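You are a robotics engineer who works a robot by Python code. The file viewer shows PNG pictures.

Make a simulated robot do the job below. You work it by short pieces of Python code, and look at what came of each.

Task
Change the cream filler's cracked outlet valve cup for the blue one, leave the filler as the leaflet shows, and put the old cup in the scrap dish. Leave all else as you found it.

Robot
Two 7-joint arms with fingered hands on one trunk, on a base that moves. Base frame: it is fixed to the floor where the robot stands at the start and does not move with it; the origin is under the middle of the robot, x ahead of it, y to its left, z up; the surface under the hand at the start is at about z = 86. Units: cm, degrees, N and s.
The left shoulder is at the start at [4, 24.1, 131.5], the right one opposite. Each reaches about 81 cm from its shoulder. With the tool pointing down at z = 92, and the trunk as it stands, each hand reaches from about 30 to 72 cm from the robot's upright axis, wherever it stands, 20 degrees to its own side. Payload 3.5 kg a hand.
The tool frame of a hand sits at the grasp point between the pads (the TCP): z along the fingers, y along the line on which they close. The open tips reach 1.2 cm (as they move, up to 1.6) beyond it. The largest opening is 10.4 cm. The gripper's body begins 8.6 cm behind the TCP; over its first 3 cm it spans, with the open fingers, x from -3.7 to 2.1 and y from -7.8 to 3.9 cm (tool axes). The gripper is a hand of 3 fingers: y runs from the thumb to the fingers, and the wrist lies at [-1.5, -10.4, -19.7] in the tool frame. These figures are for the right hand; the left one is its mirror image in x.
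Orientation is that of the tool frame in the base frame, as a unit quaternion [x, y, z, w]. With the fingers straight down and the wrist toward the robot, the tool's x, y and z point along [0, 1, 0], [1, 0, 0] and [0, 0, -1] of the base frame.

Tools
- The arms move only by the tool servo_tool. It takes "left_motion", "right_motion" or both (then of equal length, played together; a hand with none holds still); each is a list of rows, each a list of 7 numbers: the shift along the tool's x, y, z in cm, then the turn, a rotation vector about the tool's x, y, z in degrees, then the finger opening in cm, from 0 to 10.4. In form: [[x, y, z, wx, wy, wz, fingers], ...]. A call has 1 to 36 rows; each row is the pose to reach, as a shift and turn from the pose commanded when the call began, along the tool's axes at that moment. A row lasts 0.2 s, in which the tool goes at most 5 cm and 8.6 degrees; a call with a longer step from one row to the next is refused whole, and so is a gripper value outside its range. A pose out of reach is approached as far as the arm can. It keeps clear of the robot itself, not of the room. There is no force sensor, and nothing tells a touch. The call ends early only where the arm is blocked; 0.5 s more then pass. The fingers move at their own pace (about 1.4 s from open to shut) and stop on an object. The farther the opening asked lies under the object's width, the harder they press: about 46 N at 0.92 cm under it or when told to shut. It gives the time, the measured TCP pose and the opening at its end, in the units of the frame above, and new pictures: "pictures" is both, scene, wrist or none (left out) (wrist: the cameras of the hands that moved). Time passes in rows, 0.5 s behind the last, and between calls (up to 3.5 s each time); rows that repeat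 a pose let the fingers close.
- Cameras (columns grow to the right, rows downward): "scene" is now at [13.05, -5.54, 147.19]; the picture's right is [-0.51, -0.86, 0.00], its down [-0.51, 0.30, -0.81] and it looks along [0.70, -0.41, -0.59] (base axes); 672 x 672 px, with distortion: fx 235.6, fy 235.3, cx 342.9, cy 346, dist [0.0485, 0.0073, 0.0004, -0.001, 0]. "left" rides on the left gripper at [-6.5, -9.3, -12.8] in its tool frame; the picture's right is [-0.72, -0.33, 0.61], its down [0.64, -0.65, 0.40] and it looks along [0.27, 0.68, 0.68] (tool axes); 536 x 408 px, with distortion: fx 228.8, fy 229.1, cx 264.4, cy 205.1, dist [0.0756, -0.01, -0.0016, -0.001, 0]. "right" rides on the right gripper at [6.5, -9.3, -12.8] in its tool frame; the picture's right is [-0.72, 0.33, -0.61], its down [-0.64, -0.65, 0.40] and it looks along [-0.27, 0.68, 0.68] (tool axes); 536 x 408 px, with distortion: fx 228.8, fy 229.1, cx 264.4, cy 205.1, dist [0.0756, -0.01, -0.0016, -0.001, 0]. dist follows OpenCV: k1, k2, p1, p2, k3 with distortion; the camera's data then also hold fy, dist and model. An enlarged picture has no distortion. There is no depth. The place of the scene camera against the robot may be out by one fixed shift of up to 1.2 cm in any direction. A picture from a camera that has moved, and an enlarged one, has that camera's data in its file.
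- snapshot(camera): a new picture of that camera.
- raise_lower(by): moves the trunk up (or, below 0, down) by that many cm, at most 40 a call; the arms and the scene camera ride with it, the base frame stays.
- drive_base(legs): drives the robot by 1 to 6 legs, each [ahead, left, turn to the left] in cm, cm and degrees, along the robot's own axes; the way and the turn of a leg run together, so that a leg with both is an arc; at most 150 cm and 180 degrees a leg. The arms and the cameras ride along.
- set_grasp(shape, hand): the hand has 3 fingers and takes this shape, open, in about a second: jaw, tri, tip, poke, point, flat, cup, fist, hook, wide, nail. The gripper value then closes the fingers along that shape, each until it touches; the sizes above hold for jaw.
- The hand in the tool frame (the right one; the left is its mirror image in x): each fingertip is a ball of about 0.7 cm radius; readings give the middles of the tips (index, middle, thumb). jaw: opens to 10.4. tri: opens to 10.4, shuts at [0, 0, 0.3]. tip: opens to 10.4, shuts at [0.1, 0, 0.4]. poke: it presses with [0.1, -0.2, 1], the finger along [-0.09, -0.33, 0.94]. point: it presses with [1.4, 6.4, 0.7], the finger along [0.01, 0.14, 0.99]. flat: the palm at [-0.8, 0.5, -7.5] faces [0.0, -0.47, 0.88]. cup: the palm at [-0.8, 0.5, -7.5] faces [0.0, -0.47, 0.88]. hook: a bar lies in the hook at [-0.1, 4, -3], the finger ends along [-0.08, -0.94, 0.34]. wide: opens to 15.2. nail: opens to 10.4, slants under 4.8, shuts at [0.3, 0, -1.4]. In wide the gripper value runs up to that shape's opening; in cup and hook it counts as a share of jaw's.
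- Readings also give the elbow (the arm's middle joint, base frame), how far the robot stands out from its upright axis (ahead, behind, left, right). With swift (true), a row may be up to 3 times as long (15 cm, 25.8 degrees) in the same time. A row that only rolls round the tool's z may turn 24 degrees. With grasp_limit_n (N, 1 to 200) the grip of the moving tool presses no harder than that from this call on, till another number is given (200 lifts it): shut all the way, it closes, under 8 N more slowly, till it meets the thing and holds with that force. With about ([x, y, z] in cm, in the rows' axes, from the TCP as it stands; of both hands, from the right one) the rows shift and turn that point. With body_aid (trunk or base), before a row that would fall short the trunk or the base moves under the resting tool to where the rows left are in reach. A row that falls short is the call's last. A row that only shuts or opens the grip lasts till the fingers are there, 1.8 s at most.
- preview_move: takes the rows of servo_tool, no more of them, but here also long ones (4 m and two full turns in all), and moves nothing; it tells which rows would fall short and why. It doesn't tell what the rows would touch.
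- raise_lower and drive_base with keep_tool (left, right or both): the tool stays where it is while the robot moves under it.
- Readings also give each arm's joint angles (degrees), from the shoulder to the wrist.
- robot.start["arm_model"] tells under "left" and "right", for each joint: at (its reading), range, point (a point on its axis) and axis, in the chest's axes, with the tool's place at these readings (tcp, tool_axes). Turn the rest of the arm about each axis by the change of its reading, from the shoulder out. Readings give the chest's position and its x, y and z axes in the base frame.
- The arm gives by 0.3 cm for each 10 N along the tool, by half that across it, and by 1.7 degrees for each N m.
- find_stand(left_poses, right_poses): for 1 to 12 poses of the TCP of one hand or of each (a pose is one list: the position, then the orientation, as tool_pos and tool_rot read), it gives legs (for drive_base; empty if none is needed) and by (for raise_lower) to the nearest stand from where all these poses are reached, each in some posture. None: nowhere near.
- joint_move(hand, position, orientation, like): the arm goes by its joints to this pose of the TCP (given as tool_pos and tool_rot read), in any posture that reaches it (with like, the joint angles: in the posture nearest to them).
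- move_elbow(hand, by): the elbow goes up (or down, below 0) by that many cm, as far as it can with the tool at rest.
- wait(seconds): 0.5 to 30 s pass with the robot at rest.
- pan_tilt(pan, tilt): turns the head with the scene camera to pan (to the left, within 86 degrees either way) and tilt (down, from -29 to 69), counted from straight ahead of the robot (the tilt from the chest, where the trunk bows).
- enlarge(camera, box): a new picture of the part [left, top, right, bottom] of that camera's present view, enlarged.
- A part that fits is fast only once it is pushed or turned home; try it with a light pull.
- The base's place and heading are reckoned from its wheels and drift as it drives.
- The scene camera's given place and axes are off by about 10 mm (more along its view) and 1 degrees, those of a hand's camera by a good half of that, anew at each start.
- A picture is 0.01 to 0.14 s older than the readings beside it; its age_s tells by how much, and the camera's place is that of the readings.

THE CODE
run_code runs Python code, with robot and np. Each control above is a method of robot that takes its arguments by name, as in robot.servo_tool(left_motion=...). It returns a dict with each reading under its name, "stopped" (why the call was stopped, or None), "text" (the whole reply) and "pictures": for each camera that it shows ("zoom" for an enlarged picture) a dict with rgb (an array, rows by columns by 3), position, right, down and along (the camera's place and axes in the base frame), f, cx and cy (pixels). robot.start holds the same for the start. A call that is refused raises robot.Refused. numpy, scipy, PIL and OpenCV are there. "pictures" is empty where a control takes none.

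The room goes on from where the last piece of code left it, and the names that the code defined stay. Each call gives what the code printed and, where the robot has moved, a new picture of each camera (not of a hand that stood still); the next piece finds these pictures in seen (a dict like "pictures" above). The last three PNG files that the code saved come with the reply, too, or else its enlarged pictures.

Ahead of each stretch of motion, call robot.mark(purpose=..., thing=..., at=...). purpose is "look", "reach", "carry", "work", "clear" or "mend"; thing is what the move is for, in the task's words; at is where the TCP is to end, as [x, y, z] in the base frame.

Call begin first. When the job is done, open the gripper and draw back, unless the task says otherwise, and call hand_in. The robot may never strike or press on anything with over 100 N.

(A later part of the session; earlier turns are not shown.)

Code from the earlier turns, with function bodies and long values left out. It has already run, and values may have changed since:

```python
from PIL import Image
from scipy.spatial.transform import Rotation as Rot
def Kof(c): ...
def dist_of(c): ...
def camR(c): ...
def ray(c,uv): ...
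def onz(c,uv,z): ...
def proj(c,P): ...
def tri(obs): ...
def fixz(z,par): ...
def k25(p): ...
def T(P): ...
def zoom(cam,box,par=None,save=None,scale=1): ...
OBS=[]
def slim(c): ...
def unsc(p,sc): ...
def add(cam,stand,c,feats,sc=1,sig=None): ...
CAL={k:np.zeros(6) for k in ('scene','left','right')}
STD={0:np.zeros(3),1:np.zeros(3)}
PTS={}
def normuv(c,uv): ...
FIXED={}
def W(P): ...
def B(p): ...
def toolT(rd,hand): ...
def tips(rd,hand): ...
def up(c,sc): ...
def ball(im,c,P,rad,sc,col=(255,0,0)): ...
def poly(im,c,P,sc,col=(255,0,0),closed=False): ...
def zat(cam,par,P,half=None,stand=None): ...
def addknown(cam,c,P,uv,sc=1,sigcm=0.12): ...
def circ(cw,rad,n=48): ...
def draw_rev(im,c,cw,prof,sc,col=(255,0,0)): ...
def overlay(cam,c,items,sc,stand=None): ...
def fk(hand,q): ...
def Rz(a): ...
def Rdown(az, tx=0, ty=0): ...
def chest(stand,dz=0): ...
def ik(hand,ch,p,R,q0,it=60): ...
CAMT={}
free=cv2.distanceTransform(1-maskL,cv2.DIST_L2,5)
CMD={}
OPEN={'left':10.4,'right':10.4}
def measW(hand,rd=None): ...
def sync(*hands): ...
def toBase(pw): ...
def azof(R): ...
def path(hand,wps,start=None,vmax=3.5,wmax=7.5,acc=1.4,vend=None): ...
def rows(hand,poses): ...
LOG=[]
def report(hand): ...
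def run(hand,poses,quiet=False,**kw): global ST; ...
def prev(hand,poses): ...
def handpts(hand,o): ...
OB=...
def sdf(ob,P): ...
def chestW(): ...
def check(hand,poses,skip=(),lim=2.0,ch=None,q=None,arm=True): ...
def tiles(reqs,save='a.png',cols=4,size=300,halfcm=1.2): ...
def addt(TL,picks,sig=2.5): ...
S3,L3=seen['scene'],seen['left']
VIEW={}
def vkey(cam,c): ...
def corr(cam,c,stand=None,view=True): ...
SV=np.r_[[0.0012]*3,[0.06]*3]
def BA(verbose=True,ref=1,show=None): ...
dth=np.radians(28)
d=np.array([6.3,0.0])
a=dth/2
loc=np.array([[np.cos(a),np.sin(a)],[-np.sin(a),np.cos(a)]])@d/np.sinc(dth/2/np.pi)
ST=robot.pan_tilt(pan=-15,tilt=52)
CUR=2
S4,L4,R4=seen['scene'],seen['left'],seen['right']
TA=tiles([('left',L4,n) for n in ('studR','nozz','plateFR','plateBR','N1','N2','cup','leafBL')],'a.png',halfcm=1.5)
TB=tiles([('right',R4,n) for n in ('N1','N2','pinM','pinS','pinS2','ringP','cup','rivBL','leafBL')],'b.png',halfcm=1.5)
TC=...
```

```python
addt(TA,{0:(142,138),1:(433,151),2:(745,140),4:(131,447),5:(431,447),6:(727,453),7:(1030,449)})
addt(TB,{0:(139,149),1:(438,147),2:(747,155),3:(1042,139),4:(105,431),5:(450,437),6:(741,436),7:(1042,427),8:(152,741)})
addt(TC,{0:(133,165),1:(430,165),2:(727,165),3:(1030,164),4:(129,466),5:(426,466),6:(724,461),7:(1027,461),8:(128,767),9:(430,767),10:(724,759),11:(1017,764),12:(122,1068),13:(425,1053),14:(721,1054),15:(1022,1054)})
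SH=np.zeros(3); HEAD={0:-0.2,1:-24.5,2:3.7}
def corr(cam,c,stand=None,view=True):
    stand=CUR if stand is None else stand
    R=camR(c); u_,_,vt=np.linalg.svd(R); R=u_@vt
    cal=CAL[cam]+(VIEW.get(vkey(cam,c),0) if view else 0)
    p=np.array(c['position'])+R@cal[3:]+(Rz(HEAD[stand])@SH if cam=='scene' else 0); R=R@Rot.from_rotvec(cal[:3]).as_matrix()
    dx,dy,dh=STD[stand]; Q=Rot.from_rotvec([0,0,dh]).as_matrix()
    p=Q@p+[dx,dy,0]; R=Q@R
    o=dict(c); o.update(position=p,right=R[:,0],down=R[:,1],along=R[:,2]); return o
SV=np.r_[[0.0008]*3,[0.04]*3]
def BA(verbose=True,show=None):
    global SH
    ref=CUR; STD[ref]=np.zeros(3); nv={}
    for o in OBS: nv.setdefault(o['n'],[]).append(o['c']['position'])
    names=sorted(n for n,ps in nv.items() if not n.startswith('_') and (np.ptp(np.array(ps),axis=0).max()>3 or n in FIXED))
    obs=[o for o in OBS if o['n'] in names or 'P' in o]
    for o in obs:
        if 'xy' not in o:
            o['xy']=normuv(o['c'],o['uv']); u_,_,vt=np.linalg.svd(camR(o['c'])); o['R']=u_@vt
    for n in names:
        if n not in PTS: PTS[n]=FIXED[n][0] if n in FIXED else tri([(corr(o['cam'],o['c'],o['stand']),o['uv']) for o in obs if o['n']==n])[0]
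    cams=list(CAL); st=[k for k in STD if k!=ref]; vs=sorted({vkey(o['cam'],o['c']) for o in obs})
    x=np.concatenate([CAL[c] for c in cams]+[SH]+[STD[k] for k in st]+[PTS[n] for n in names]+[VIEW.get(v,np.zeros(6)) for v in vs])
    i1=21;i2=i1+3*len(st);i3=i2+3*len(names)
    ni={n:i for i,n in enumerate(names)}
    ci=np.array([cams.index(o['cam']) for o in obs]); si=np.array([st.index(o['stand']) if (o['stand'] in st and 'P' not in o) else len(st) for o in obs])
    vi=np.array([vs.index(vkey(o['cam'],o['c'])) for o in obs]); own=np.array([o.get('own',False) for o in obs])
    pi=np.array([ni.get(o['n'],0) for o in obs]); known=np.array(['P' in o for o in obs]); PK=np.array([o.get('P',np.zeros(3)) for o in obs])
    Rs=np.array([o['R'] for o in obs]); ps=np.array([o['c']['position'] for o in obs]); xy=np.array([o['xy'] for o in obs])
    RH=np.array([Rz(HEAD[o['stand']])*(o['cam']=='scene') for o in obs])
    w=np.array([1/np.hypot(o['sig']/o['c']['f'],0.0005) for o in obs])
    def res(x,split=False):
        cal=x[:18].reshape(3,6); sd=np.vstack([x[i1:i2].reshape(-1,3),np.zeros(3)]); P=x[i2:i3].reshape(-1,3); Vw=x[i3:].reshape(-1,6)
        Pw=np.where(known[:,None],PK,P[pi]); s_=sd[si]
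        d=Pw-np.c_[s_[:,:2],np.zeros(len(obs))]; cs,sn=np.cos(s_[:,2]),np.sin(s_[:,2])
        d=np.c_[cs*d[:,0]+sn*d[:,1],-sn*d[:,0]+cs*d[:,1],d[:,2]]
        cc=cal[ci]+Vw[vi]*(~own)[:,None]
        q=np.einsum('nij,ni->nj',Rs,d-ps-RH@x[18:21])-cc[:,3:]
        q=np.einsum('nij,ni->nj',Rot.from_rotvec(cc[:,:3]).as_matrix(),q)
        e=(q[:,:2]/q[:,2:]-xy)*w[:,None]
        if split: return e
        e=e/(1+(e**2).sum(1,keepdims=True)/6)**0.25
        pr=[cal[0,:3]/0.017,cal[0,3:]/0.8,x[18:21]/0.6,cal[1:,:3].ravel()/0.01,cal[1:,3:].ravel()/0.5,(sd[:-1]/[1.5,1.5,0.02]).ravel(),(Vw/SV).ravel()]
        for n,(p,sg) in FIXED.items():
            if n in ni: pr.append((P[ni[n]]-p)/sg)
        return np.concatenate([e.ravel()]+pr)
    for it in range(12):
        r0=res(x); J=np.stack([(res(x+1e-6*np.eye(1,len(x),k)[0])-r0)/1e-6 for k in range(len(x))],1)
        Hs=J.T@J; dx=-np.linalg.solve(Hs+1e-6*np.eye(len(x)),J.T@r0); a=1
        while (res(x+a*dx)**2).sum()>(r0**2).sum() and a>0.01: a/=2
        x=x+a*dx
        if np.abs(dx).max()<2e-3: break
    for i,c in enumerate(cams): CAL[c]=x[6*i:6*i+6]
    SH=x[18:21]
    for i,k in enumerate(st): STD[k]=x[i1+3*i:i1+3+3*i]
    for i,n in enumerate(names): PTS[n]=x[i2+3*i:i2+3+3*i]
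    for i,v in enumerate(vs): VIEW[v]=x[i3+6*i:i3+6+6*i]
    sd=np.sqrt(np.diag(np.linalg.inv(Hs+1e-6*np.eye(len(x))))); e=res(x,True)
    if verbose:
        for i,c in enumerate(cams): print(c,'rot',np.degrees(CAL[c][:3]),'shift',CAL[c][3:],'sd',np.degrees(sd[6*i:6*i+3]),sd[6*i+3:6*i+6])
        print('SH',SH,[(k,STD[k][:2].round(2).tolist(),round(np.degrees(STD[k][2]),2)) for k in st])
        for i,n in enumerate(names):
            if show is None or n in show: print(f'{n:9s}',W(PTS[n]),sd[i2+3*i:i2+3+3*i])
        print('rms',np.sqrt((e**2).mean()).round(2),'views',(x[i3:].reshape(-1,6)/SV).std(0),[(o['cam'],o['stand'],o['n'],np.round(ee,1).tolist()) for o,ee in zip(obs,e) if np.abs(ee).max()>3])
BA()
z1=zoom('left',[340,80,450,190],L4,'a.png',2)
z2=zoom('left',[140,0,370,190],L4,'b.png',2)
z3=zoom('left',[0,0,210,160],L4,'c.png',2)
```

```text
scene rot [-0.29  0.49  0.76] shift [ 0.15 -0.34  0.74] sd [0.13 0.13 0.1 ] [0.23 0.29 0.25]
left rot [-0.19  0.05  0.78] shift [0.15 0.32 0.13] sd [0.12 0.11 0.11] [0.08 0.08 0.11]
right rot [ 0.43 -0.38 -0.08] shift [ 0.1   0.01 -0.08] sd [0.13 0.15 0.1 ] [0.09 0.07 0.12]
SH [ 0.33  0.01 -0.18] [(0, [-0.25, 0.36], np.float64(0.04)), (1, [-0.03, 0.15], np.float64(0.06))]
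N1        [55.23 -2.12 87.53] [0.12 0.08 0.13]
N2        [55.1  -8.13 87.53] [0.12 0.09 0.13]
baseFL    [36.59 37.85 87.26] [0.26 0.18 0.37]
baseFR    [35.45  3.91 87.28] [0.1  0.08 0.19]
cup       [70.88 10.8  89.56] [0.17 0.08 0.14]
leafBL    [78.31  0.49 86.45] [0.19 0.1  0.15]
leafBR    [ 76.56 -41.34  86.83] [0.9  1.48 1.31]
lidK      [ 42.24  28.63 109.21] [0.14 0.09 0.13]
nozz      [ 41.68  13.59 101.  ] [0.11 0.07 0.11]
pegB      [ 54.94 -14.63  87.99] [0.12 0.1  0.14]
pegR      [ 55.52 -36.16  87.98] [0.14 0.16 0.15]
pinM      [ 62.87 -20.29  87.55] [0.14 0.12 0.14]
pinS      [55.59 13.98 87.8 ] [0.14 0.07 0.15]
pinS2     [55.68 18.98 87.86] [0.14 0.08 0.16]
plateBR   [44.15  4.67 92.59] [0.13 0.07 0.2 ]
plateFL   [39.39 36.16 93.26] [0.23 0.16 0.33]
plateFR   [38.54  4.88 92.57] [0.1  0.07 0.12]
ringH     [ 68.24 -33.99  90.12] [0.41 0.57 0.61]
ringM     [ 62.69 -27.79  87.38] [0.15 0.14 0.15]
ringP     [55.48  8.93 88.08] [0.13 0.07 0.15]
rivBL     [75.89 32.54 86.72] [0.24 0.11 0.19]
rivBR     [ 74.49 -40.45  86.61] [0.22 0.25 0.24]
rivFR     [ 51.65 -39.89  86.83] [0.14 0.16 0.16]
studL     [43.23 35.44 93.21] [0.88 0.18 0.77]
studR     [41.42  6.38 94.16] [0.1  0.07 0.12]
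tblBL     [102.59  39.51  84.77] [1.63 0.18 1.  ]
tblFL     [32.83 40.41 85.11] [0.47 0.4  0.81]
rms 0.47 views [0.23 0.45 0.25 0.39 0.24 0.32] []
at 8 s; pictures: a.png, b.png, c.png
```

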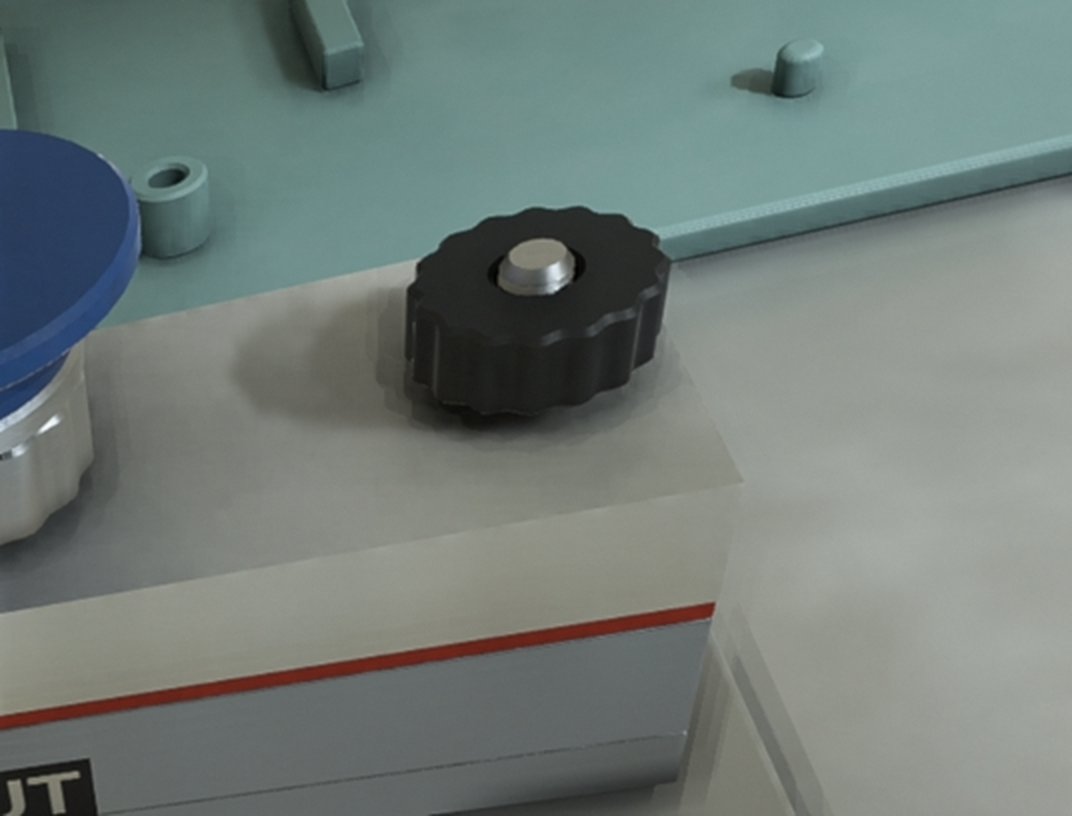

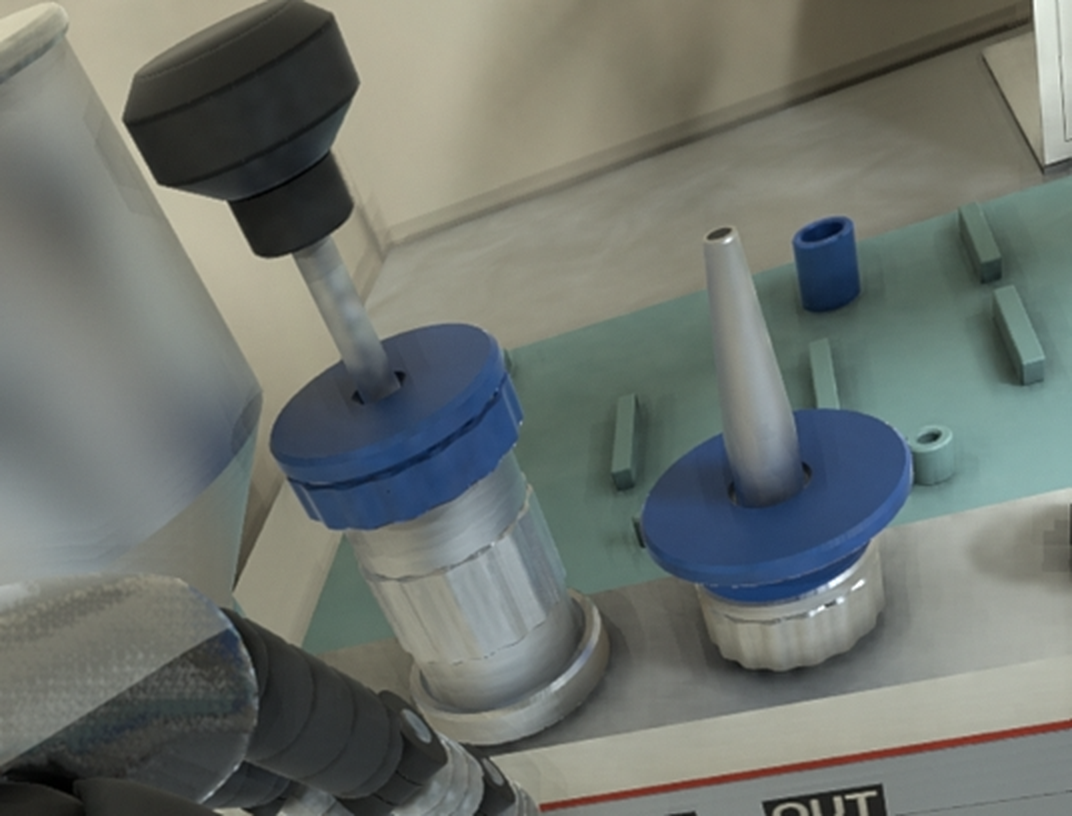

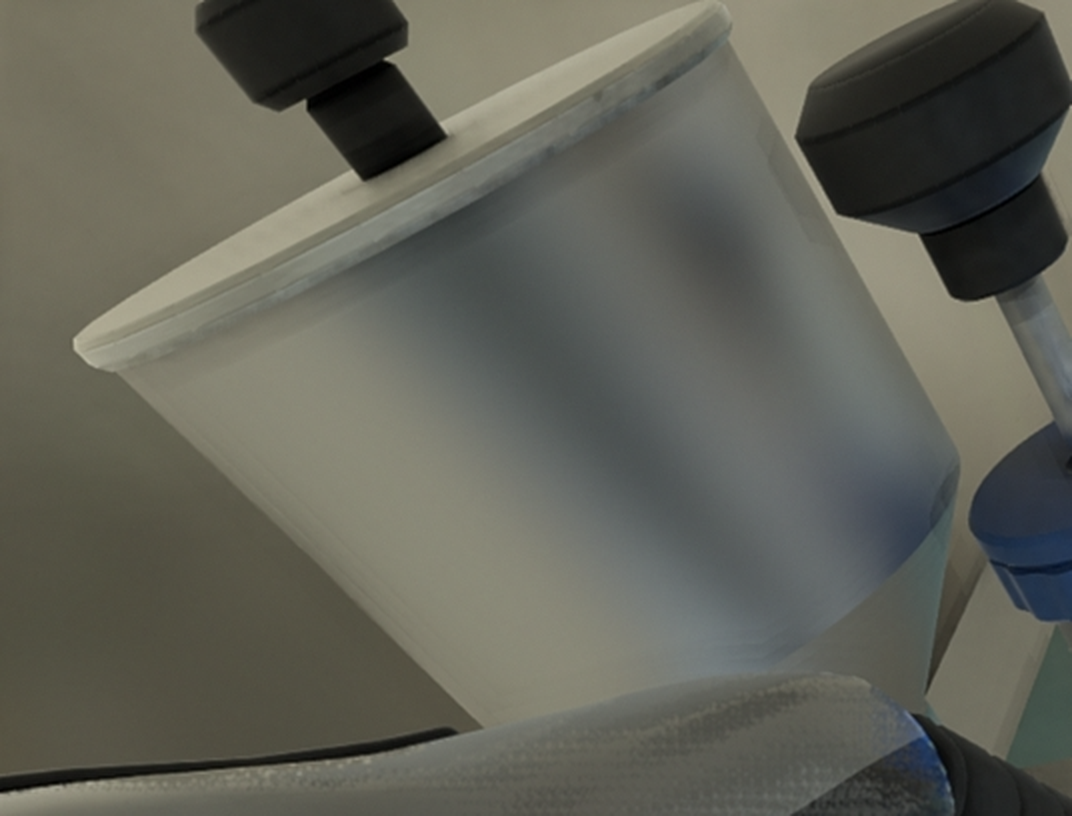

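```python
import inspect
OBS[:]=[o for o in OBS if not(o['n']=='plateFL' and o['stand']==0)]
SAMEZ=[('plateFL','plateFR'),('plateBR','plateFR'),('rivBL','rivFR'),('rivBR','rivFR'),('N1','N2'),('pinS','pinS2'),('studL','studR'),('baseFL','baseFR')]
def BA(verbose=True,show=None):
    global SH
    ref=CUR; STD[ref]=np.zeros(3); nv={}
    for o in OBS: nv.setdefault(o['n'],[]).append(o['c']['position'])
    names=sorted(n for n,ps in nv.items() if not n.startswith('_') and (np.ptp(np.array(ps),axis=0).max()>3 or n in FIXED))
    obs=[o for o in OBS if o['n'] in names or 'P' in o]
    for o in obs:
        if 'xy' not in o:
            o['xy']=normuv(o['c'],o['uv']); u_,_,vt=np.linalg.svd(camR(o['c'])); o['R']=u_@vt
    for n in names:
        if n not in PTS: PTS[n]=FIXED[n][0] if n in FIXED else tri([(corr(o['cam'],o['c'],o['stand']),o['uv']) for o in obs if o['n']==n])[0]
    cams=list(CAL); st=[k for k in STD if k!=ref]; vs=sorted({vkey(o['cam'],o['c']) for o in obs})
    x=np.concatenate([CAL[c] for c in cams]+[SH]+[STD[k] for k in st]+[PTS[n] for n in names]+[VIEW.get(v,np.zeros(6)) for v in vs])
    i1=21;i2=i1+3*len(st);i3=i2+3*len(names)
    ni={n:i for i,n in enumerate(names)}
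    ci=np.array([cams.index(o['cam']) for o in obs]); si=np.array([st.index(o['stand']) if (o['stand'] in st and 'P' not in o) else len(st) for o in obs])
    vi=np.array([vs.index(vkey(o['cam'],o['c'])) for o in obs]); own=np.array([o.get('own',False) for o in obs])
    pi=np.array([ni.get(o['n'],0) for o in obs]); known=np.array(['P' in o for o in obs]); PK=np.array([o.get('P',np.zeros(3)) for o in obs])
    Rs=np.array([o['R'] for o in obs]); ps=np.array([o['c']['position'] for o in obs]); xy=np.array([o['xy'] for o in obs])
    RH=np.array([Rz(HEAD[o['stand']])*(o['cam']=='scene') for o in obs])
    w=np.array([1/np.hypot(o['sig']/o['c']['f'],0.0005) for o in obs])
    sz=np.array([(ni[a],ni[b]) for a,b in SAMEZ if a in ni and b in ni])
    def res(x,split=False):
        cal=x[:18].reshape(3,6); sd=np.vstack([x[i1:i2].reshape(-1,3),np.zeros(3)]); P=x[i2:i3].reshape(-1,3); Vw=x[i3:].reshape(-1,6)
        Pw=np.where(known[:,None],PK,P[pi]); s_=sd[si]
        d=Pw-np.c_[s_[:,:2],np.zeros(len(obs))]; cs,sn=np.cos(s_[:,2]),np.sin(s_[:,2])
        d=np.c_[cs*d[:,0]+sn*d[:,1],-sn*d[:,0]+cs*d[:,1],d[:,2]]
        cc=cal[ci]+Vw[vi]*(~own)[:,None]
        q=np.einsum('nij,ni->nj',Rs,d-ps-RH@x[18:21])-cc[:,3:]
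        q=np.einsum('nij,ni->nj',Rot.from_rotvec(cc[:,:3]).as_matrix(),q)
        e=(q[:,:2]/q[:,2:]-xy)*w[:,None]
        if split: return e
        e=e/(1+(e**2).sum(1,keepdims=True)/6)**0.25
        pr=[cal[0,:3]/0.017,cal[0,3:]/0.8,x[18:21]/0.6,cal[1:,:3].ravel()/0.01,cal[1:,3:].ravel()/0.5,(sd[:-1]/[1.5,1.5,0.02]).ravel(),(Vw/SV).ravel(),(P[sz[:,0],2]-P[sz[:,1],2])/0.04]
        for n,(p,sg) in FIXED.items():
            if n in ni: pr.append((P[ni[n]]-p)/sg)
        return np.concatenate([e.ravel()]+pr)
    for it in range(12):
        r0=res(x); J=np.stack([(res(x+1e-6*np.eye(1,len(x),k)[0])-r0)/1e-6 for k in range(len(x))],1)
        Hs=J.T@J; dx=-np.linalg.solve(Hs+1e-6*np.eye(len(x)),J.T@r0); a=1
        while (res(x+a*dx)**2).sum()>(r0**2).sum() and a>0.01: a/=2
        x=x+a*dx
        if np.abs(dx).max()<2e-3: break
    for i,c in enumerate(cams): CAL[c]=x[6*i:6*i+6]
    SH=x[18:21]
    for i,k in enumerate(st): STD[k]=x[i1+3*i:i1+3+3*i]
    for i,n in enumerate(names): PTS[n]=x[i2+3*i:i2+3+3*i]
    for i,v in enumerate(vs): VIEW[v]=x[i3+6*i:i3+6+6*i]
    sd=np.sqrt(np.diag(np.linalg.inv(Hs+1e-6*np.eye(len(x))))); e=res(x,True)
    if verbose:
        for i,c in enumerate(cams): print(c,'rot',np.degrees(CAL[c][:3]),'shift',CAL[c][3:],'sd',np.degrees(sd[6*i:6*i+3]),sd[6*i+3:6*i+6])
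        for i,n in enumerate(names):
            if show is None or n in show: print(f'{n:9s}',W(PTS[n]),sd[i2+3*i:i2+3+3*i])
        print('rms',np.sqrt((e**2).mean()).round(2),'views',(x[i3:].reshape(-1,6)/SV).std(0),[(o['cam'],o['stand'],o['n'],np.round(ee,1).tolist()) for o,ee in zip(obs,e) if np.abs(ee).max()>3])
KEY=['studR','studL','nozz','lidK','plateFR','plateBR','plateFL','N1','N2','pinS','cup','ringH','rivFR']
BA(show=KEY)
sR=W(PTS['studR']); ax=W(PTS['plateFL'])-W(PTS['plateFR']); ax[2]=0; print('len',np.linalg.norm(ax)); ax/=np.linalg.norm(ax); print(ax)
def onax(t): return sR[:2]+ax[:2]*t
print([(t,onax(t)) for t in (7.2,14.5,22.25,29)])
items=[(W(PTS['lidK'])[:2],[(5.3,106.9),(5.3,106.6),(5.0,106.5),(5.0,100.2),(1.6,95.5),(2.3,93.4),(2.3,92.5),(1.3,109.0),(1.3,108.1)]),
       (onax(14.5),[(1.5,105.8),(2.0,105.2),(2.0,104.2),(2.3,99.9),(2.3,98.4),(1.9,97.2),(1.9,94.8),(2.4,93.2),(2.4,92.5)]),
       (onax(7.2),[(2.8,95.8),(0.25,101)]),(sR[:2],[(1.4,93.85),(1.4,92.85),(0.3,94.15)])]
zs=zoom('scene',[205,320,375,440],S4)
Image.fromarray(overlay('scene',zs,items,1.8)).save('a.png')
Image.fromarray(np.vstack([overlay('left',z2,items,1.6),overlay('left',z1,items,1.6)])).save('b.png')
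Image.fromarray(overlay('left',z3,items,2)).save('c.png')
sync(); pl,Rl=CMD['left']; cpos=pl+Rl@CAMT['left'][0]; Rc0=Rl@CAMT['left'][1]; wr0=pl+Rl@np.array([1.5,-10.4,-19.7]); print(pl,cpos,Rc0.T,wr0)
```

```text
scene rot [-0.25  0.53  0.76] shift [ 0.12 -0.34  0.72] sd [0.12 0.12 0.1 ] [0.23 0.29 0.25]
left rot [-0.15  0.04  0.81] shift [0.15 0.33 0.13] sd [0.11 0.1  0.1 ] [0.08 0.08 0.11]
right rot [ 0.44 -0.42 -0.08] shift [ 0.11  0.01 -0.08] sd [0.12 0.14 0.1 ] [0.09 0.07 0.12]
N1        [55.21 -2.12 87.54] [0.12 0.08 0.13]
N2        [55.09 -8.12 87.54] [0.12 0.09 0.13]
cup       [70.84 10.79 89.6 ] [0.17 0.08 0.14]
lidK      [ 42.21  28.61 109.22] [0.13 0.09 0.12]
nozz      [ 41.66  13.59 101.01] [0.11 0.07 0.11]
pinS      [55.56 13.96 87.86] [0.13 0.07 0.14]
plateBR   [44.15  4.68 92.58] [0.1  0.07 0.13]
plateFL   [39.68 36.58 92.58] [0.13 0.11 0.13]
plateFR   [38.54  4.89 92.58] [0.1  0.07 0.12]
ringH     [ 68.23 -33.98  90.13] [0.41 0.57 0.61]
rivFR     [ 51.67 -39.91  86.8 ] [0.14 0.16 0.15]
studL     [42.36 34.86 94.16] [0.2  0.13 0.13]
studR     [41.41  6.38 94.16] [0.1  0.07 0.12]
rms 0.48 views [0.25 0.45 0.27 0.41 0.23 0.32] []
len 31.715744143567974
[0.04 1.   0.  ]
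[(7.2, array([41.67, 13.58])), (14.5, array([41.94, 20.87])), (22.25, array([42.22, 28.62])), (29, array([42.46, 35.36]))]
[29.6  17.73 94.03] [ 21.63  12.75 108.34] [[ 0.07 -0.95 -0.31]
 [-0.78  0.14 -0.61]
 [ 0.63  0.28 -0.73]] [ 16.55  21.31 111.79]
at 8 s; pictures: a.png, b.png, c.png
```

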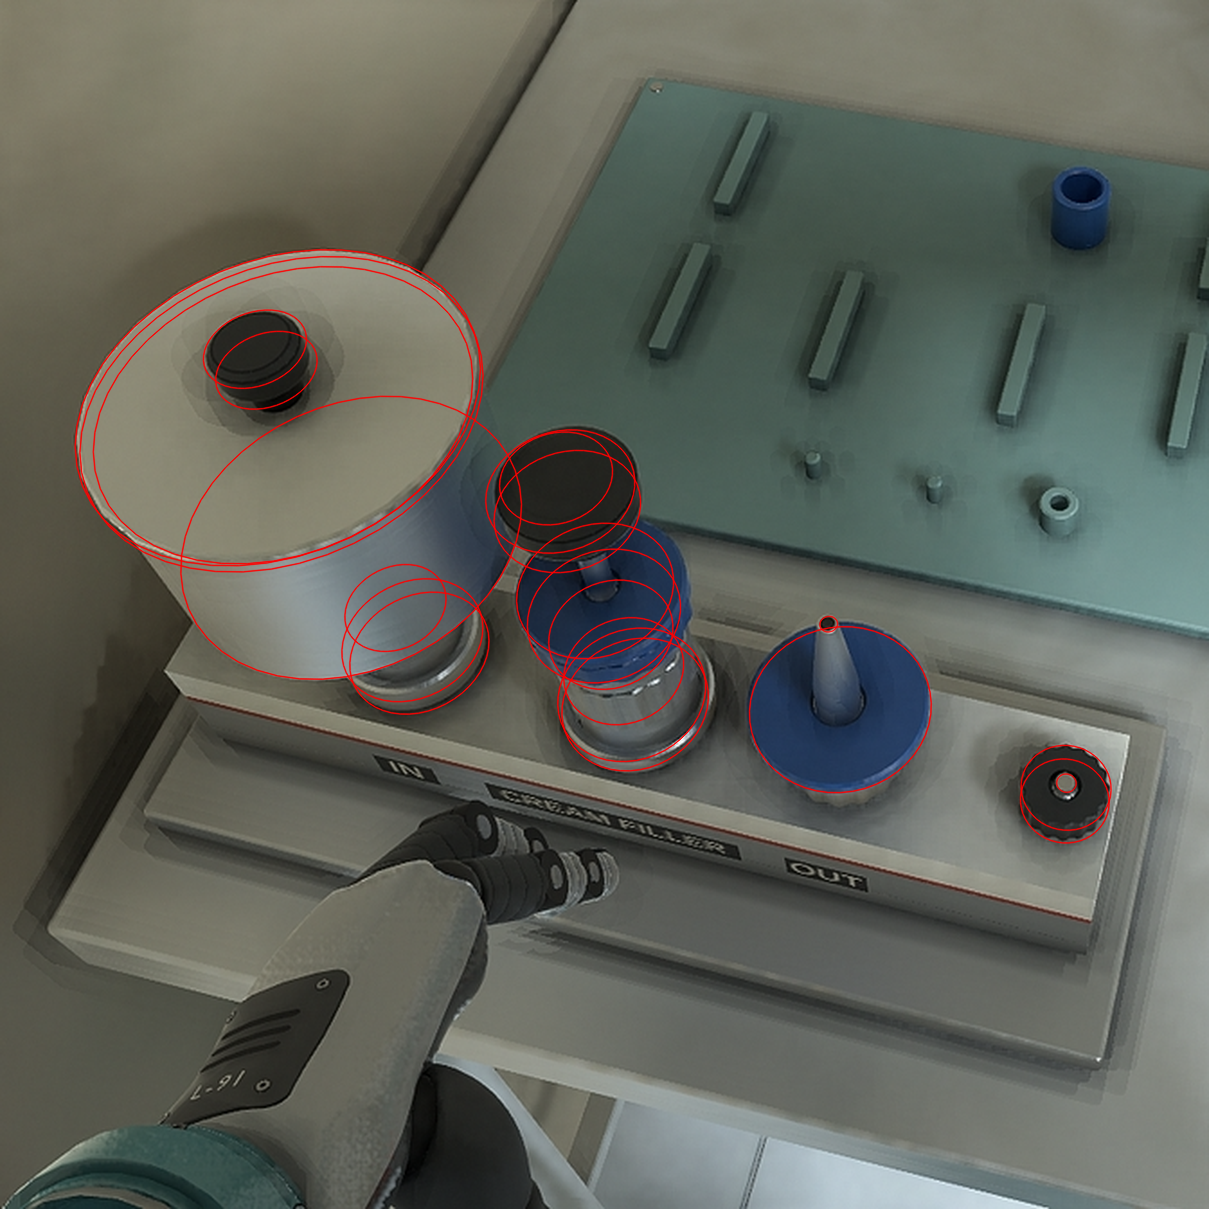

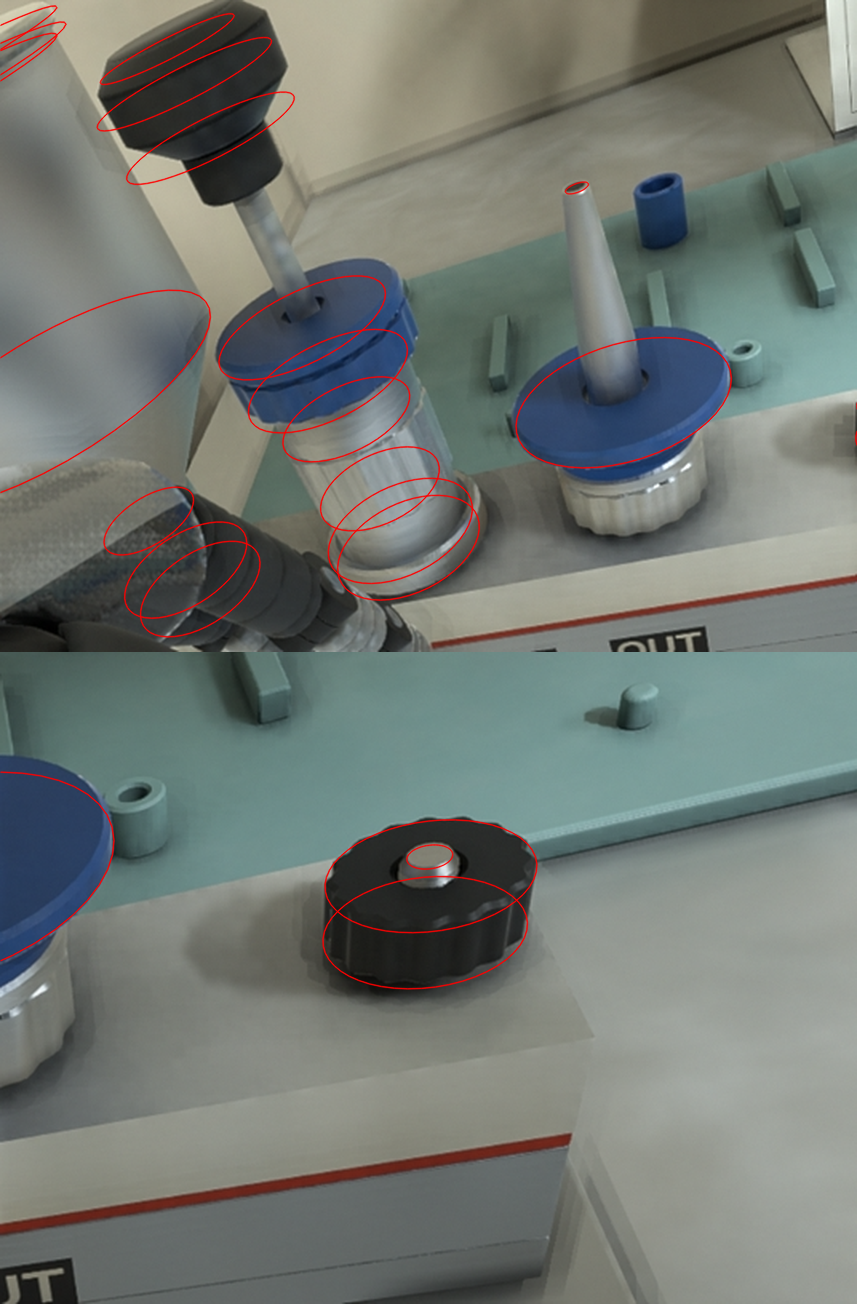

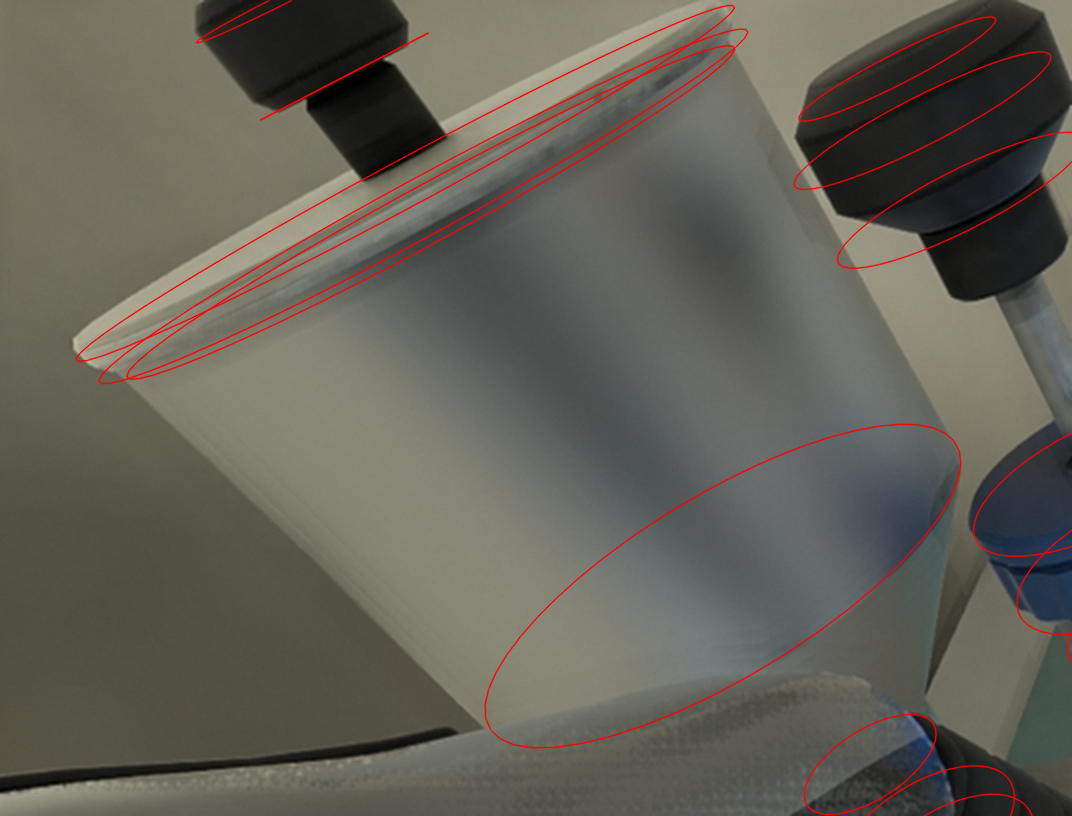

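```python
PUMP=onax(14.25); OUT=onax(7.2); HOP=onax(22.25); NL=onax(28.5); NR=sR[:2].copy()
OB.update(hopper=('c',*HOP,5.3,99,107.1),lidknob=('c',*HOP,1.3,107,109.25),neck=('c',*HOP,2.35,92,99),knob=('c',*PUMP,2.05,103,106.3),pump=('c',*PUMP,2.5,92,100.3),
 nozzle=('c',*OUT,0.7,96,101),disc=('c',*OUT,2.85,92,96.2),nutR=('c',*NR,1.4,92,94.2),nutL=('c',*NL,1.4,92,94.2),body=('b',38.5,45.3,4.7,36.6,86,92.6),cupB=('c',70.85,10.8,1.3,86,89.6),table=('b',32.4,101,-150,39.8,82,86.2),mat=('b',50.7,77,-41,33.3,86,86.75))
tg=np.array([(42.4,34.9,93),(42.3,28.6,92),(42.3,28.6,97),(41.7,13.6,90),(41.7,13.6,99),(41.4,6.4,93),(55.6,14,88),(55.1,-8,87),(42.4,34.9,98),(41.9,20.6,92)])
best=[]
for cx_ in (17,19,21):
 for cy_ in (13,16,19):
  for cz_ in (102,105,108):
   cp_=np.array([cx_,cy_,cz_])
   for yaw in range(0,41,5):
    for pit in range(40,66,4):
        for roll in range(-20,40,10):
            Rc=Rz(yaw)@Rot.from_rotvec([0,np.radians(pit),0]).as_matrix()@Rot.from_rotvec([np.radians(roll),0,0]).as_matrix()@np.array([[0,0,1],[-1,0,0],[0,-1,0.]])
            q_=(tg-cp_)@Rc; uv=q_[:,:2]/q_[:,2:]*235+[264,205]
            if (uv<0).any() or (uv[:,0]>535).any() or (uv[:,1]>407).any(): continue
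            m=free[uv[:,1].astype(int),uv[:,0].astype(int)].min()
            if m<15: continue
            Rt=Rc@CAMT['left'][1].T; pt=cp_-Rt@CAMT['left'][0]
            tp=np.array(ST['left_fingertips'])@Rt.T+pt; wr=Rt@np.array([1.5,-10.4,-19.7])+pt
            if tp[:,0].max()>31 : continue
            ang=np.degrees(Rot.from_matrix(Rt@Rl.T).magnitude())
            best.append((ang*0.3+np.linalg.norm(wr-wr0)*1.5-0.4*m,ang,m,cp_,yaw,pit,roll,pt,Rt,wr,tp))
best.sort(key=lambda b:b[0])
for b in best[:8]:
    q,e,el,wr=ik('left',chestW(),b[7],b[8],ST['left_joint angles']); print(round(b[1]),round(b[2]),b[3:7],b[7].round(1),'err',round(e,2),q.round(0),el.round(0),wr.round(0),b[10].round(0).tolist())
LK=W(PTS['lidK'])
AZH=225
def at(c,az,off=(0,0,0),**kw):
    R=Rdown(az,**kw); return dict(p=np.array(c,float)-R@np.array(off,float),R=R)
PR=path('right',[dict(p=(48,15,116),R=Rdown(220),o=7,b=10),dict(**at((LK[0],LK[1],114),AZH,(-0.2,0,0)),o=5)])
check('right',PR,lim=4); r=prev('right',PR)
```

```text
16 37 (array([ 19,  13, 108]), 20, 56, 10) [25.2 15.6 92.2] err 0.0 [-20.  21. -36. 139.  -0. -69.  59.] [-14.  28. 104.] [ 13.  21. 110.] [[30.0, 18.0, 91.0], [30.0, 19.0, 90.0], [20.0, 12.0, 93.0]]
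14 33 (array([ 19,  16, 108]), 15, 56, 10) [25.4 18.1 92.2] err 0.0 [-16.  27. -32. 138.  11. -68.  55.] [-13.  31. 105.] [ 14.  25. 110.] [[31.0, 20.0, 91.0], [30.0, 21.0, 90.0], [20.0, 15.0, 93.0]]
12 25 (array([ 19,  13, 108]), 25, 56, 20) [24.8 16.7 92.3] err 0.01 [-17.  22. -37. 140.  -1. -75.  55.] [-13.  28. 104.] [ 13.  21. 111.] [[30.0, 19.0, 91.0], [29.0, 20.0, 91.0], [20.0, 14.0, 93.0]]
20 39 (array([ 19,  16, 108]), 10, 56, 0) [25.6 16.9 92.2] err 0.0 [-18.  26. -31. 137.  12. -63.  58.] [-14.  30. 105.] [ 13.  25. 109.] [[31.0, 19.0, 91.0], [30.0, 20.0, 90.0], [21.0, 14.0, 93.0]]
20 34 (array([ 19,  13, 108]), 10, 56, 0) [25.6 13.9 92.2] err 0.0 [-19.  22. -35. 137.   6. -65.  58.] [-14.  28. 104.] [ 13.  22. 109.] [[31.0, 16.0, 91.0], [30.0, 17.0, 90.0], [21.0, 11.0, 93.0]]
19 34 (array([ 17,  13, 108]), 0, 56, 0) [23.7 12.8 92.2] err 0.0 [-17.  27. -37. 137.  14. -64.  52.] [-14.  31. 105.] [ 13.  23. 109.] [[29.0, 14.0, 91.0], [29.0, 15.0, 90.0], [18.0, 11.0, 93.0]]
14 25 (array([ 19,  13, 108]), 15, 56, 10) [25.4 15.1 92.2] err 0.01 [-17.  23. -36. 138.   4. -70.  55.] [-13.  29. 104.] [ 14.  22. 110.] [[31.0, 17.0, 91.0], [30.0, 18.0, 90.0], [20.0, 12.0, 93.0]]
10 18 (array([ 19,  13, 108]), 20, 56, 20) [25.1 16.2 92.3] err 0.0 [-14.  23. -38. 139.   3. -75.  52.] [-12.  30. 104.] [ 14.  22. 111.] [[30.0, 18.0, 91.0], [30.0, 19.0, 91.0], [20.0, 14.0, 93.0]]
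14 rows; clearances {} ik err 0.01 end q [67.0, -3.0, -59.0, 99.0, 29.0, -105.0, 55.0]
14 rows; every row is in reach
right fingertips at the last pose, as now bent (base frame): [[70.5, -0.3, 113.7], [71.2, -1.8, 113.6], [59.7, -4.9, 113.9]]
at 8 s; pictures: scene
```

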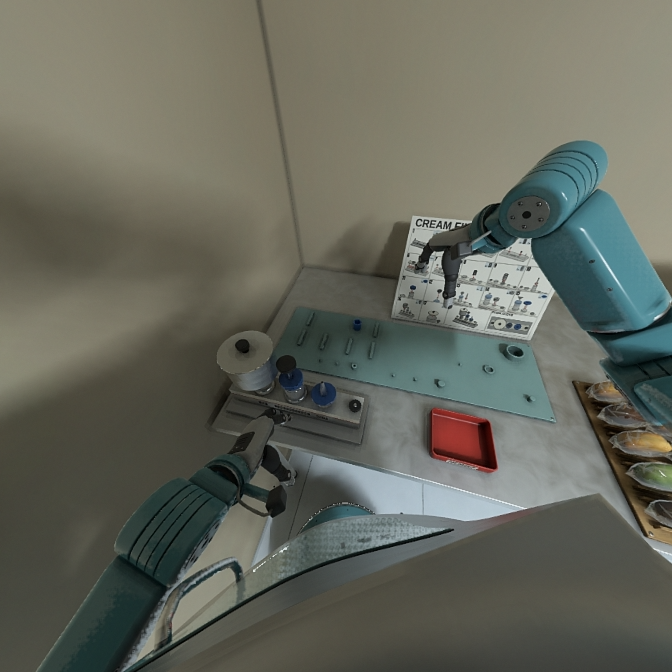

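```python
def run2(PLp,PRp,**kw):
    global ST
    n=max(len(PLp),len(PRp)); PLp=PLp+[PLp[-1]]*(n-len(PLp)); PRp=PRp+[PRp[-1]]*(n-len(PRp))
    ST=robot.servo_tool(left_motion=rows('left',PLp),right_motion=rows('right',PRp),**kw); LOG.append(ST['text'])
    for h,P in (('left',PLp),('right',PRp)):
        CMD[h]=(np.array(P[-1][0]),P[-1][1]); OPEN[h]=P[-1][2]; report(h)
b=best[0]
PL=path('left',[dict(p=b[7],R=b[8])],vmax=1.5,wmax=3)
check('left',PL,lim=4)
robot.mark(purpose='reach',thing='hopper lid',at=toBase((LK[0],LK[1],108.95)))
run2(PL,PR)
print(ST['text'])
```

```text
7 rows; clearances {'body': (3.14, 'fing', 0), 'wall': (3.87, 'elbow', 0)} ik err 0.02 end q [-20.0, 21.0, -36.0, 139.0, -0.0, -69.0, 59.0]
left t=9.6 tcp [27.66 16.75 93.46] az 207.8 err [2.49 1.14 1.22] rot [ 7.39 -2.43 -5.04] open 10.37 elbow [-11.  29. 103.] q [-13.0, 20.0, -38.0, 138.0, -2.0, -73.0, 53.0] stopped None
right t=9.6 tcp [ 56.99   2.53 113.79] az 212.7 err [ 14.92 -26.21  -0.21] rot [ -0.29  -0.3  -12.31] open 9.38 elbow [ 46. -27. 117.] q [49.0, 41.0, -30.0, 126.0, 43.0, -104.0, 43.0] stopped None
time_s: 9.6
left_tool_pos: [47.31, -7.78, 93.46]
left_tool_rot: [0.663, 0.714, -0.179, 0.136]
left_opening: 10.37
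left_shape: jaw
left_fingertips: [[-0.62, 5.75, 0.27], [1.12, 5.87, 0.36], [0.02, -5.88, 0.17]]
left_joint angles: [-12.7, 20.2, -38.3, 137.9, -2.2, -73.4, 53.3]
left_elbow: [17.42, 18.82, 102.92]
left hand out of reach, approached as far as the arm can: row 4 (row 4: the arm would meet the robot's body; short by 0.8 cm and 2.0 degrees)
right_tool_pos: [68.11, -32.88, 113.79]
right_tool_rot: [0.655, 0.756, -0.002, 0.003]
right_opening: 9.38
right_shape: jaw
right_fingertips: [[0.61, 4.96, 0.46], [-1.09, 5.05, 0.46], [-0.01, -4.53, 0.49]]
right_joint angles: [48.7, 41.0, -30.2, 126.1, 43.2, -104.4, 42.7]
right_elbow: [46.04, -54.83, 116.55]
left joints allow a turn about the tool's z of: [0.0, -10.0]
right joints allow a turn about the tool's z of: [120.0, -210.0]
trunk travel left (down, up): [-41.1, 34.3]
robot x, y, heading: [20.7, -13.68, 3.7]
stands out: [53.3, 24.0, 39.8, 50.2]
chest position: [23.0, -13.54, 131.58]
chest axes: [[0.9964, 0.0626, -0.0564], [-0.0627, 0.998, 0.0], [0.0563, 0.0035, 0.9984]]
head pan, tilt: [-15.0, 52.0]
at 10 s; pictures: scene, right, left
```

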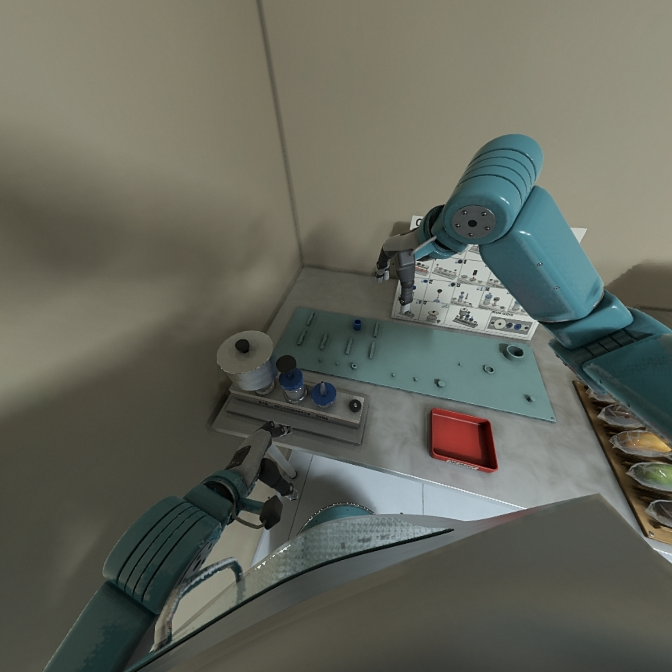

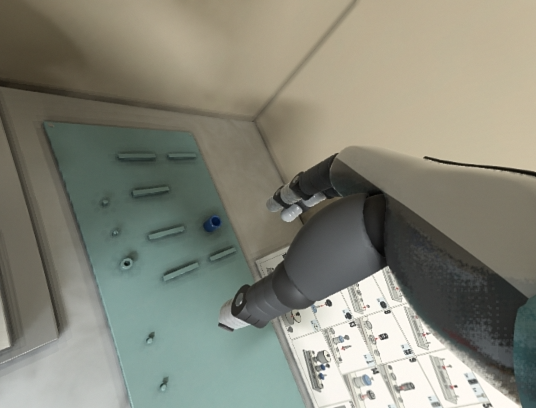

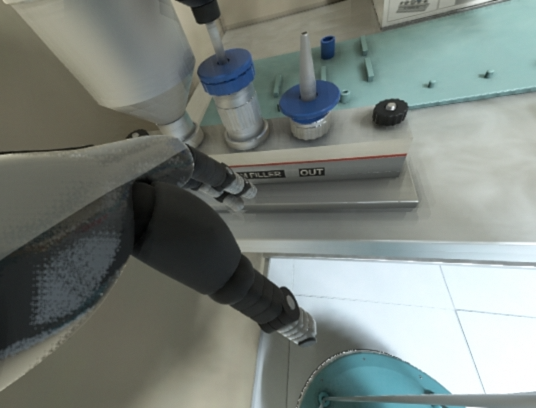

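```python
def fell(): return [l for l in ST['text'].split('\n') if 'out of reach' in l or 'short' in l]
sync(); OPEN['right']=9.38
R5=seen['right']
TB=tiles([('right',R5,n) for n in ('N1','N2','pinS','pinS2','ringP','cup','rivBL','leafBL')],'b.png',halfcm=1.5)
for dp in ((0,0,0),(1,2,0),(1.5,3,0),(2,3,-1),(2,4,0)):
    PL=path('left',[dict(p=b[7]+dp,R=b[8])],vmax=1.5,wmax=3)
    print(dp); check('left',PL,lim=4); prev('left',PL)
    cp_=b[3]+dp; q_=(tg-cp_)@(b[8]@CAMT['left'][1]); uv=q_[:,:2]/q_[:,2:]*235+[264,205]; print(free[uv[:,1].astype(int),uv[:,0].astype(int)].round())
```

```text
(0, 0, 0)
4 rows; clearances {} ik err 0.02 end q [-19.0, 21.0, -36.0, 139.0, -0.0, -70.0, 58.0]
4 rows; left hand would fall short: row 1, 2, 3, 4 (row 1: the arm would meet the robot's body; short by 0.5 cm and 2.0 degrees; the last pose is in reach with the trunk moved by 5.0 cm; with body_aid the robot looks for a place from which the rows are in reach)
left fingertips at the last pose, as now bent (base frame): [[50.4, -7.8, 91.2], [50.1, -6.4, 90.2], [38.8, -8.8, 93.0]]
[ 43.  38.  60.  79.  37. 107.  78.  55.  49.  62.]
(1, 2, 0)
4 rows; clearances {'table': (3.84, 'fing', 3)} ik err 0.01 end q [-17.0, 22.0, -33.0, 138.0, 4.0, -70.0, 58.0]
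4 rows; every row is in reach
left fingertips at the last pose, as now bent (base frame): [[52.1, -6.4, 91.2], [51.8, -5.0, 90.2], [40.6, -7.3, 93.0]]
[ 36.  38.  65.  88.  43. 115.  82.  36.  54.  64.]
(1.5, 3, 0)
4 rows; clearances {'table': (3.66, 'fing', 3), 'wall': (3.59, 'elbow', 3)} ik err 0.02 end q [-15.0, 23.0, -31.0, 137.0, 7.0, -70.0, 57.0]
4 rows; every row is in reach
left fingertips at the last pose, as now bent (base frame): [[53.0, -5.7, 91.2], [52.7, -4.3, 90.2], [41.4, -6.6, 93.0]]
[ 33.  39.  67.  94.  45. 108.  84.  26.  56.  64.]
(2, 3, -1)
4 rows; clearances {'table': (2.56, 'fing', 3), 'foot': (3.57, 'fing', 3), 'wall': (3.67, 'elbow', 3)} ik err 0.02 end q [-15.0, 23.0, -32.0, 134.0, 7.0, -68.0, 57.0]
4 rows; every row is in reach
left fingertips at the last pose, as now bent (base frame): [[53.4, -5.9, 90.2], [53.2, -4.5, 89.2], [41.9, -6.9, 92.0]]
[ 39.  42.  59.  98.  33. 101.  79.  18.  47.  68.]
(2, 4, 0)
4 rows; clearances {'wall': (2.89, 'elbow', 3), 'table': (3.53, 'fing', 3)} ik err 0.02 end q [-14.0, 24.0, -30.0, 136.0, 9.0, -70.0, 57.0]
4 rows; every row is in reach
left fingertips at the last pose, as now bent (base frame): [[53.8, -5.0, 91.2], [53.6, -3.6, 90.2], [42.3, -5.9, 93.0]]
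[ 29.  39.  70. 103.  48.  95.  86.  15.  59.  65.]
at 10 s; pictures: scene, b.png
```

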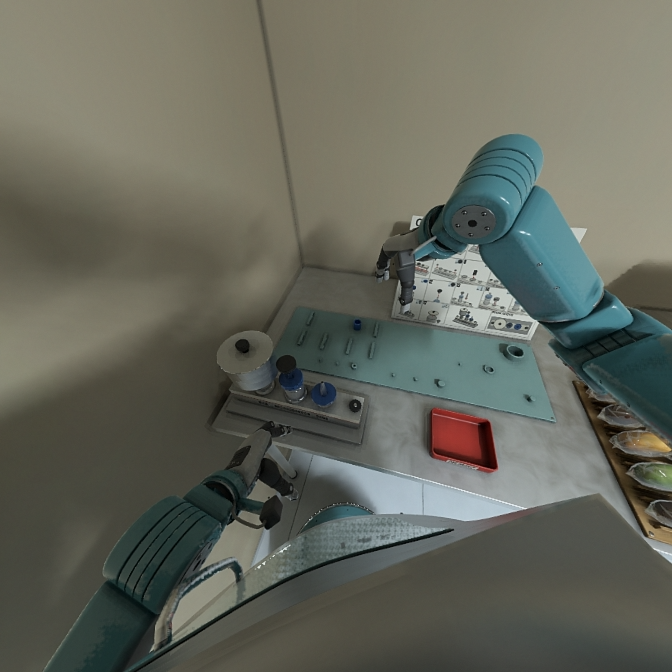

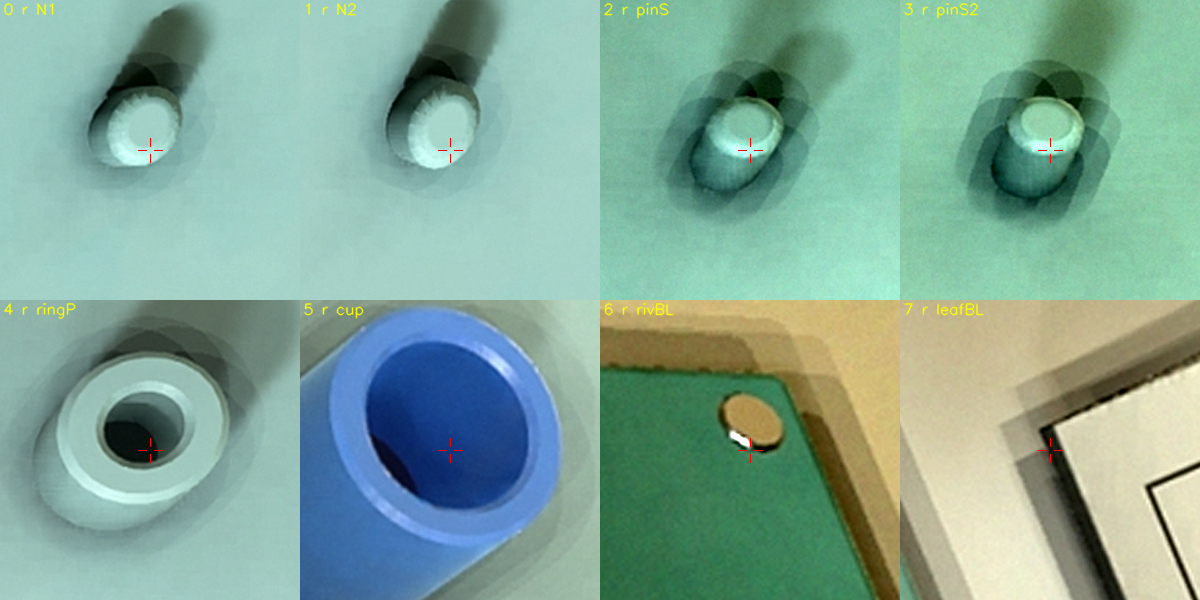

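```python
addt(TB,{0:(146,126),1:(447,121),2:(747,123),3:(1046,120),4:(146,422),5:(449,423),6:(752,419),7:(1053,427)})
SV=np.r_[[0.0012]*3,[0.08]*3]
BA(show=KEY)
LK=W(PTS['lidK'])
PL=path('left',[dict(p=b[7]+(1,2,0),R=b[8])],vmax=1.5,wmax=3)
PR=path('right',[dict(p=(47,19,115.5),R=Rdown(222),o=6.5,b=10),dict(**at((LK[0],LK[1],112),AZH,(-0.2,0,0)),o=4.6)])
check('right',PR,lim=4); r=prev('right',PR)
if 'every row' in r['text']:
    run2(PL,PR); print(fell())
```

```text
scene rot [-0.28  0.53  0.72] shift [ 0.04 -0.34  0.74] sd [0.14 0.13 0.11] [0.29 0.35 0.32]
left rot [-0.15  0.03  0.79] shift [0.14 0.34 0.11] sd [0.13 0.11 0.12] [0.08 0.08 0.14]
right rot [ 0.4  -0.51 -0.14] shift [ 0.18  0.02 -0.07] sd [0.14 0.16 0.11] [0.09 0.07 0.14]
N1        [55.21 -2.09 87.54] [0.14 0.1  0.18]
N2        [55.1  -8.1  87.53] [0.14 0.11 0.18]
cup       [70.82 10.83 89.61] [0.2  0.1  0.18]
lidK      [ 42.18  28.65 109.24] [0.16 0.11 0.14]
nozz      [ 41.65  13.63 101.01] [0.13 0.08 0.14]
pinS      [55.54 14.   87.85] [0.16 0.08 0.18]
plateBR   [44.14  4.71 92.57] [0.13 0.08 0.17]
plateFL   [39.65 36.63 92.57] [0.16 0.13 0.17]
plateFR   [38.52  4.92 92.57] [0.11 0.08 0.16]
ringH     [ 68.26 -33.97  90.14] [0.42 0.58 0.62]
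rivFR     [ 51.71 -39.94  86.78] [0.16 0.21 0.19]
studL     [42.33 34.91 94.15] [0.23 0.15 0.16]
studR     [41.4   6.41 94.16] [0.12 0.08 0.16]
rms 0.47 views [0.35 0.3  0.32 0.34 0.59 0.32] []
12 rows; clearances {'lidknob': (2.29, 'thumb', 11), 'hopper': (3.85, 'fing', 11)} ik err 0.01 end q [64.0, -2.0, -59.0, 100.0, 26.0, -104.0, 54.0]
12 rows; every row is in reach
right fingertips at the last pose, as now bent (base frame): [[69.6, -0.6, 111.7], [70.4, -2.1, 111.7], [60.9, -4.5, 111.7]]
left t=12.5 tcp [26.16 17.35 92.13] az 212.1 err [-0.   -0.26 -0.11] rot [-0.16 -0.01 -0.07] open 10.37 elbow [-13.  29. 104.] q [-17.0, 22.0, -33.0, 137.0, 5.0, -70.0, 58.0] stopped None
right t=12.5 tcp [ 41.99  28.79 112.3 ] az 225.0 err [-0.05 -0.01  0.3 ] rot [ 0.46  0.62 -0.04] open 4.4 elbow [ 47.  -5. 124.] q [77.0, 4.0, -72.0, 100.0, 41.0, -95.0, 67.0] stopped None
[]
at 12 s; pictures: scene, right, left
```

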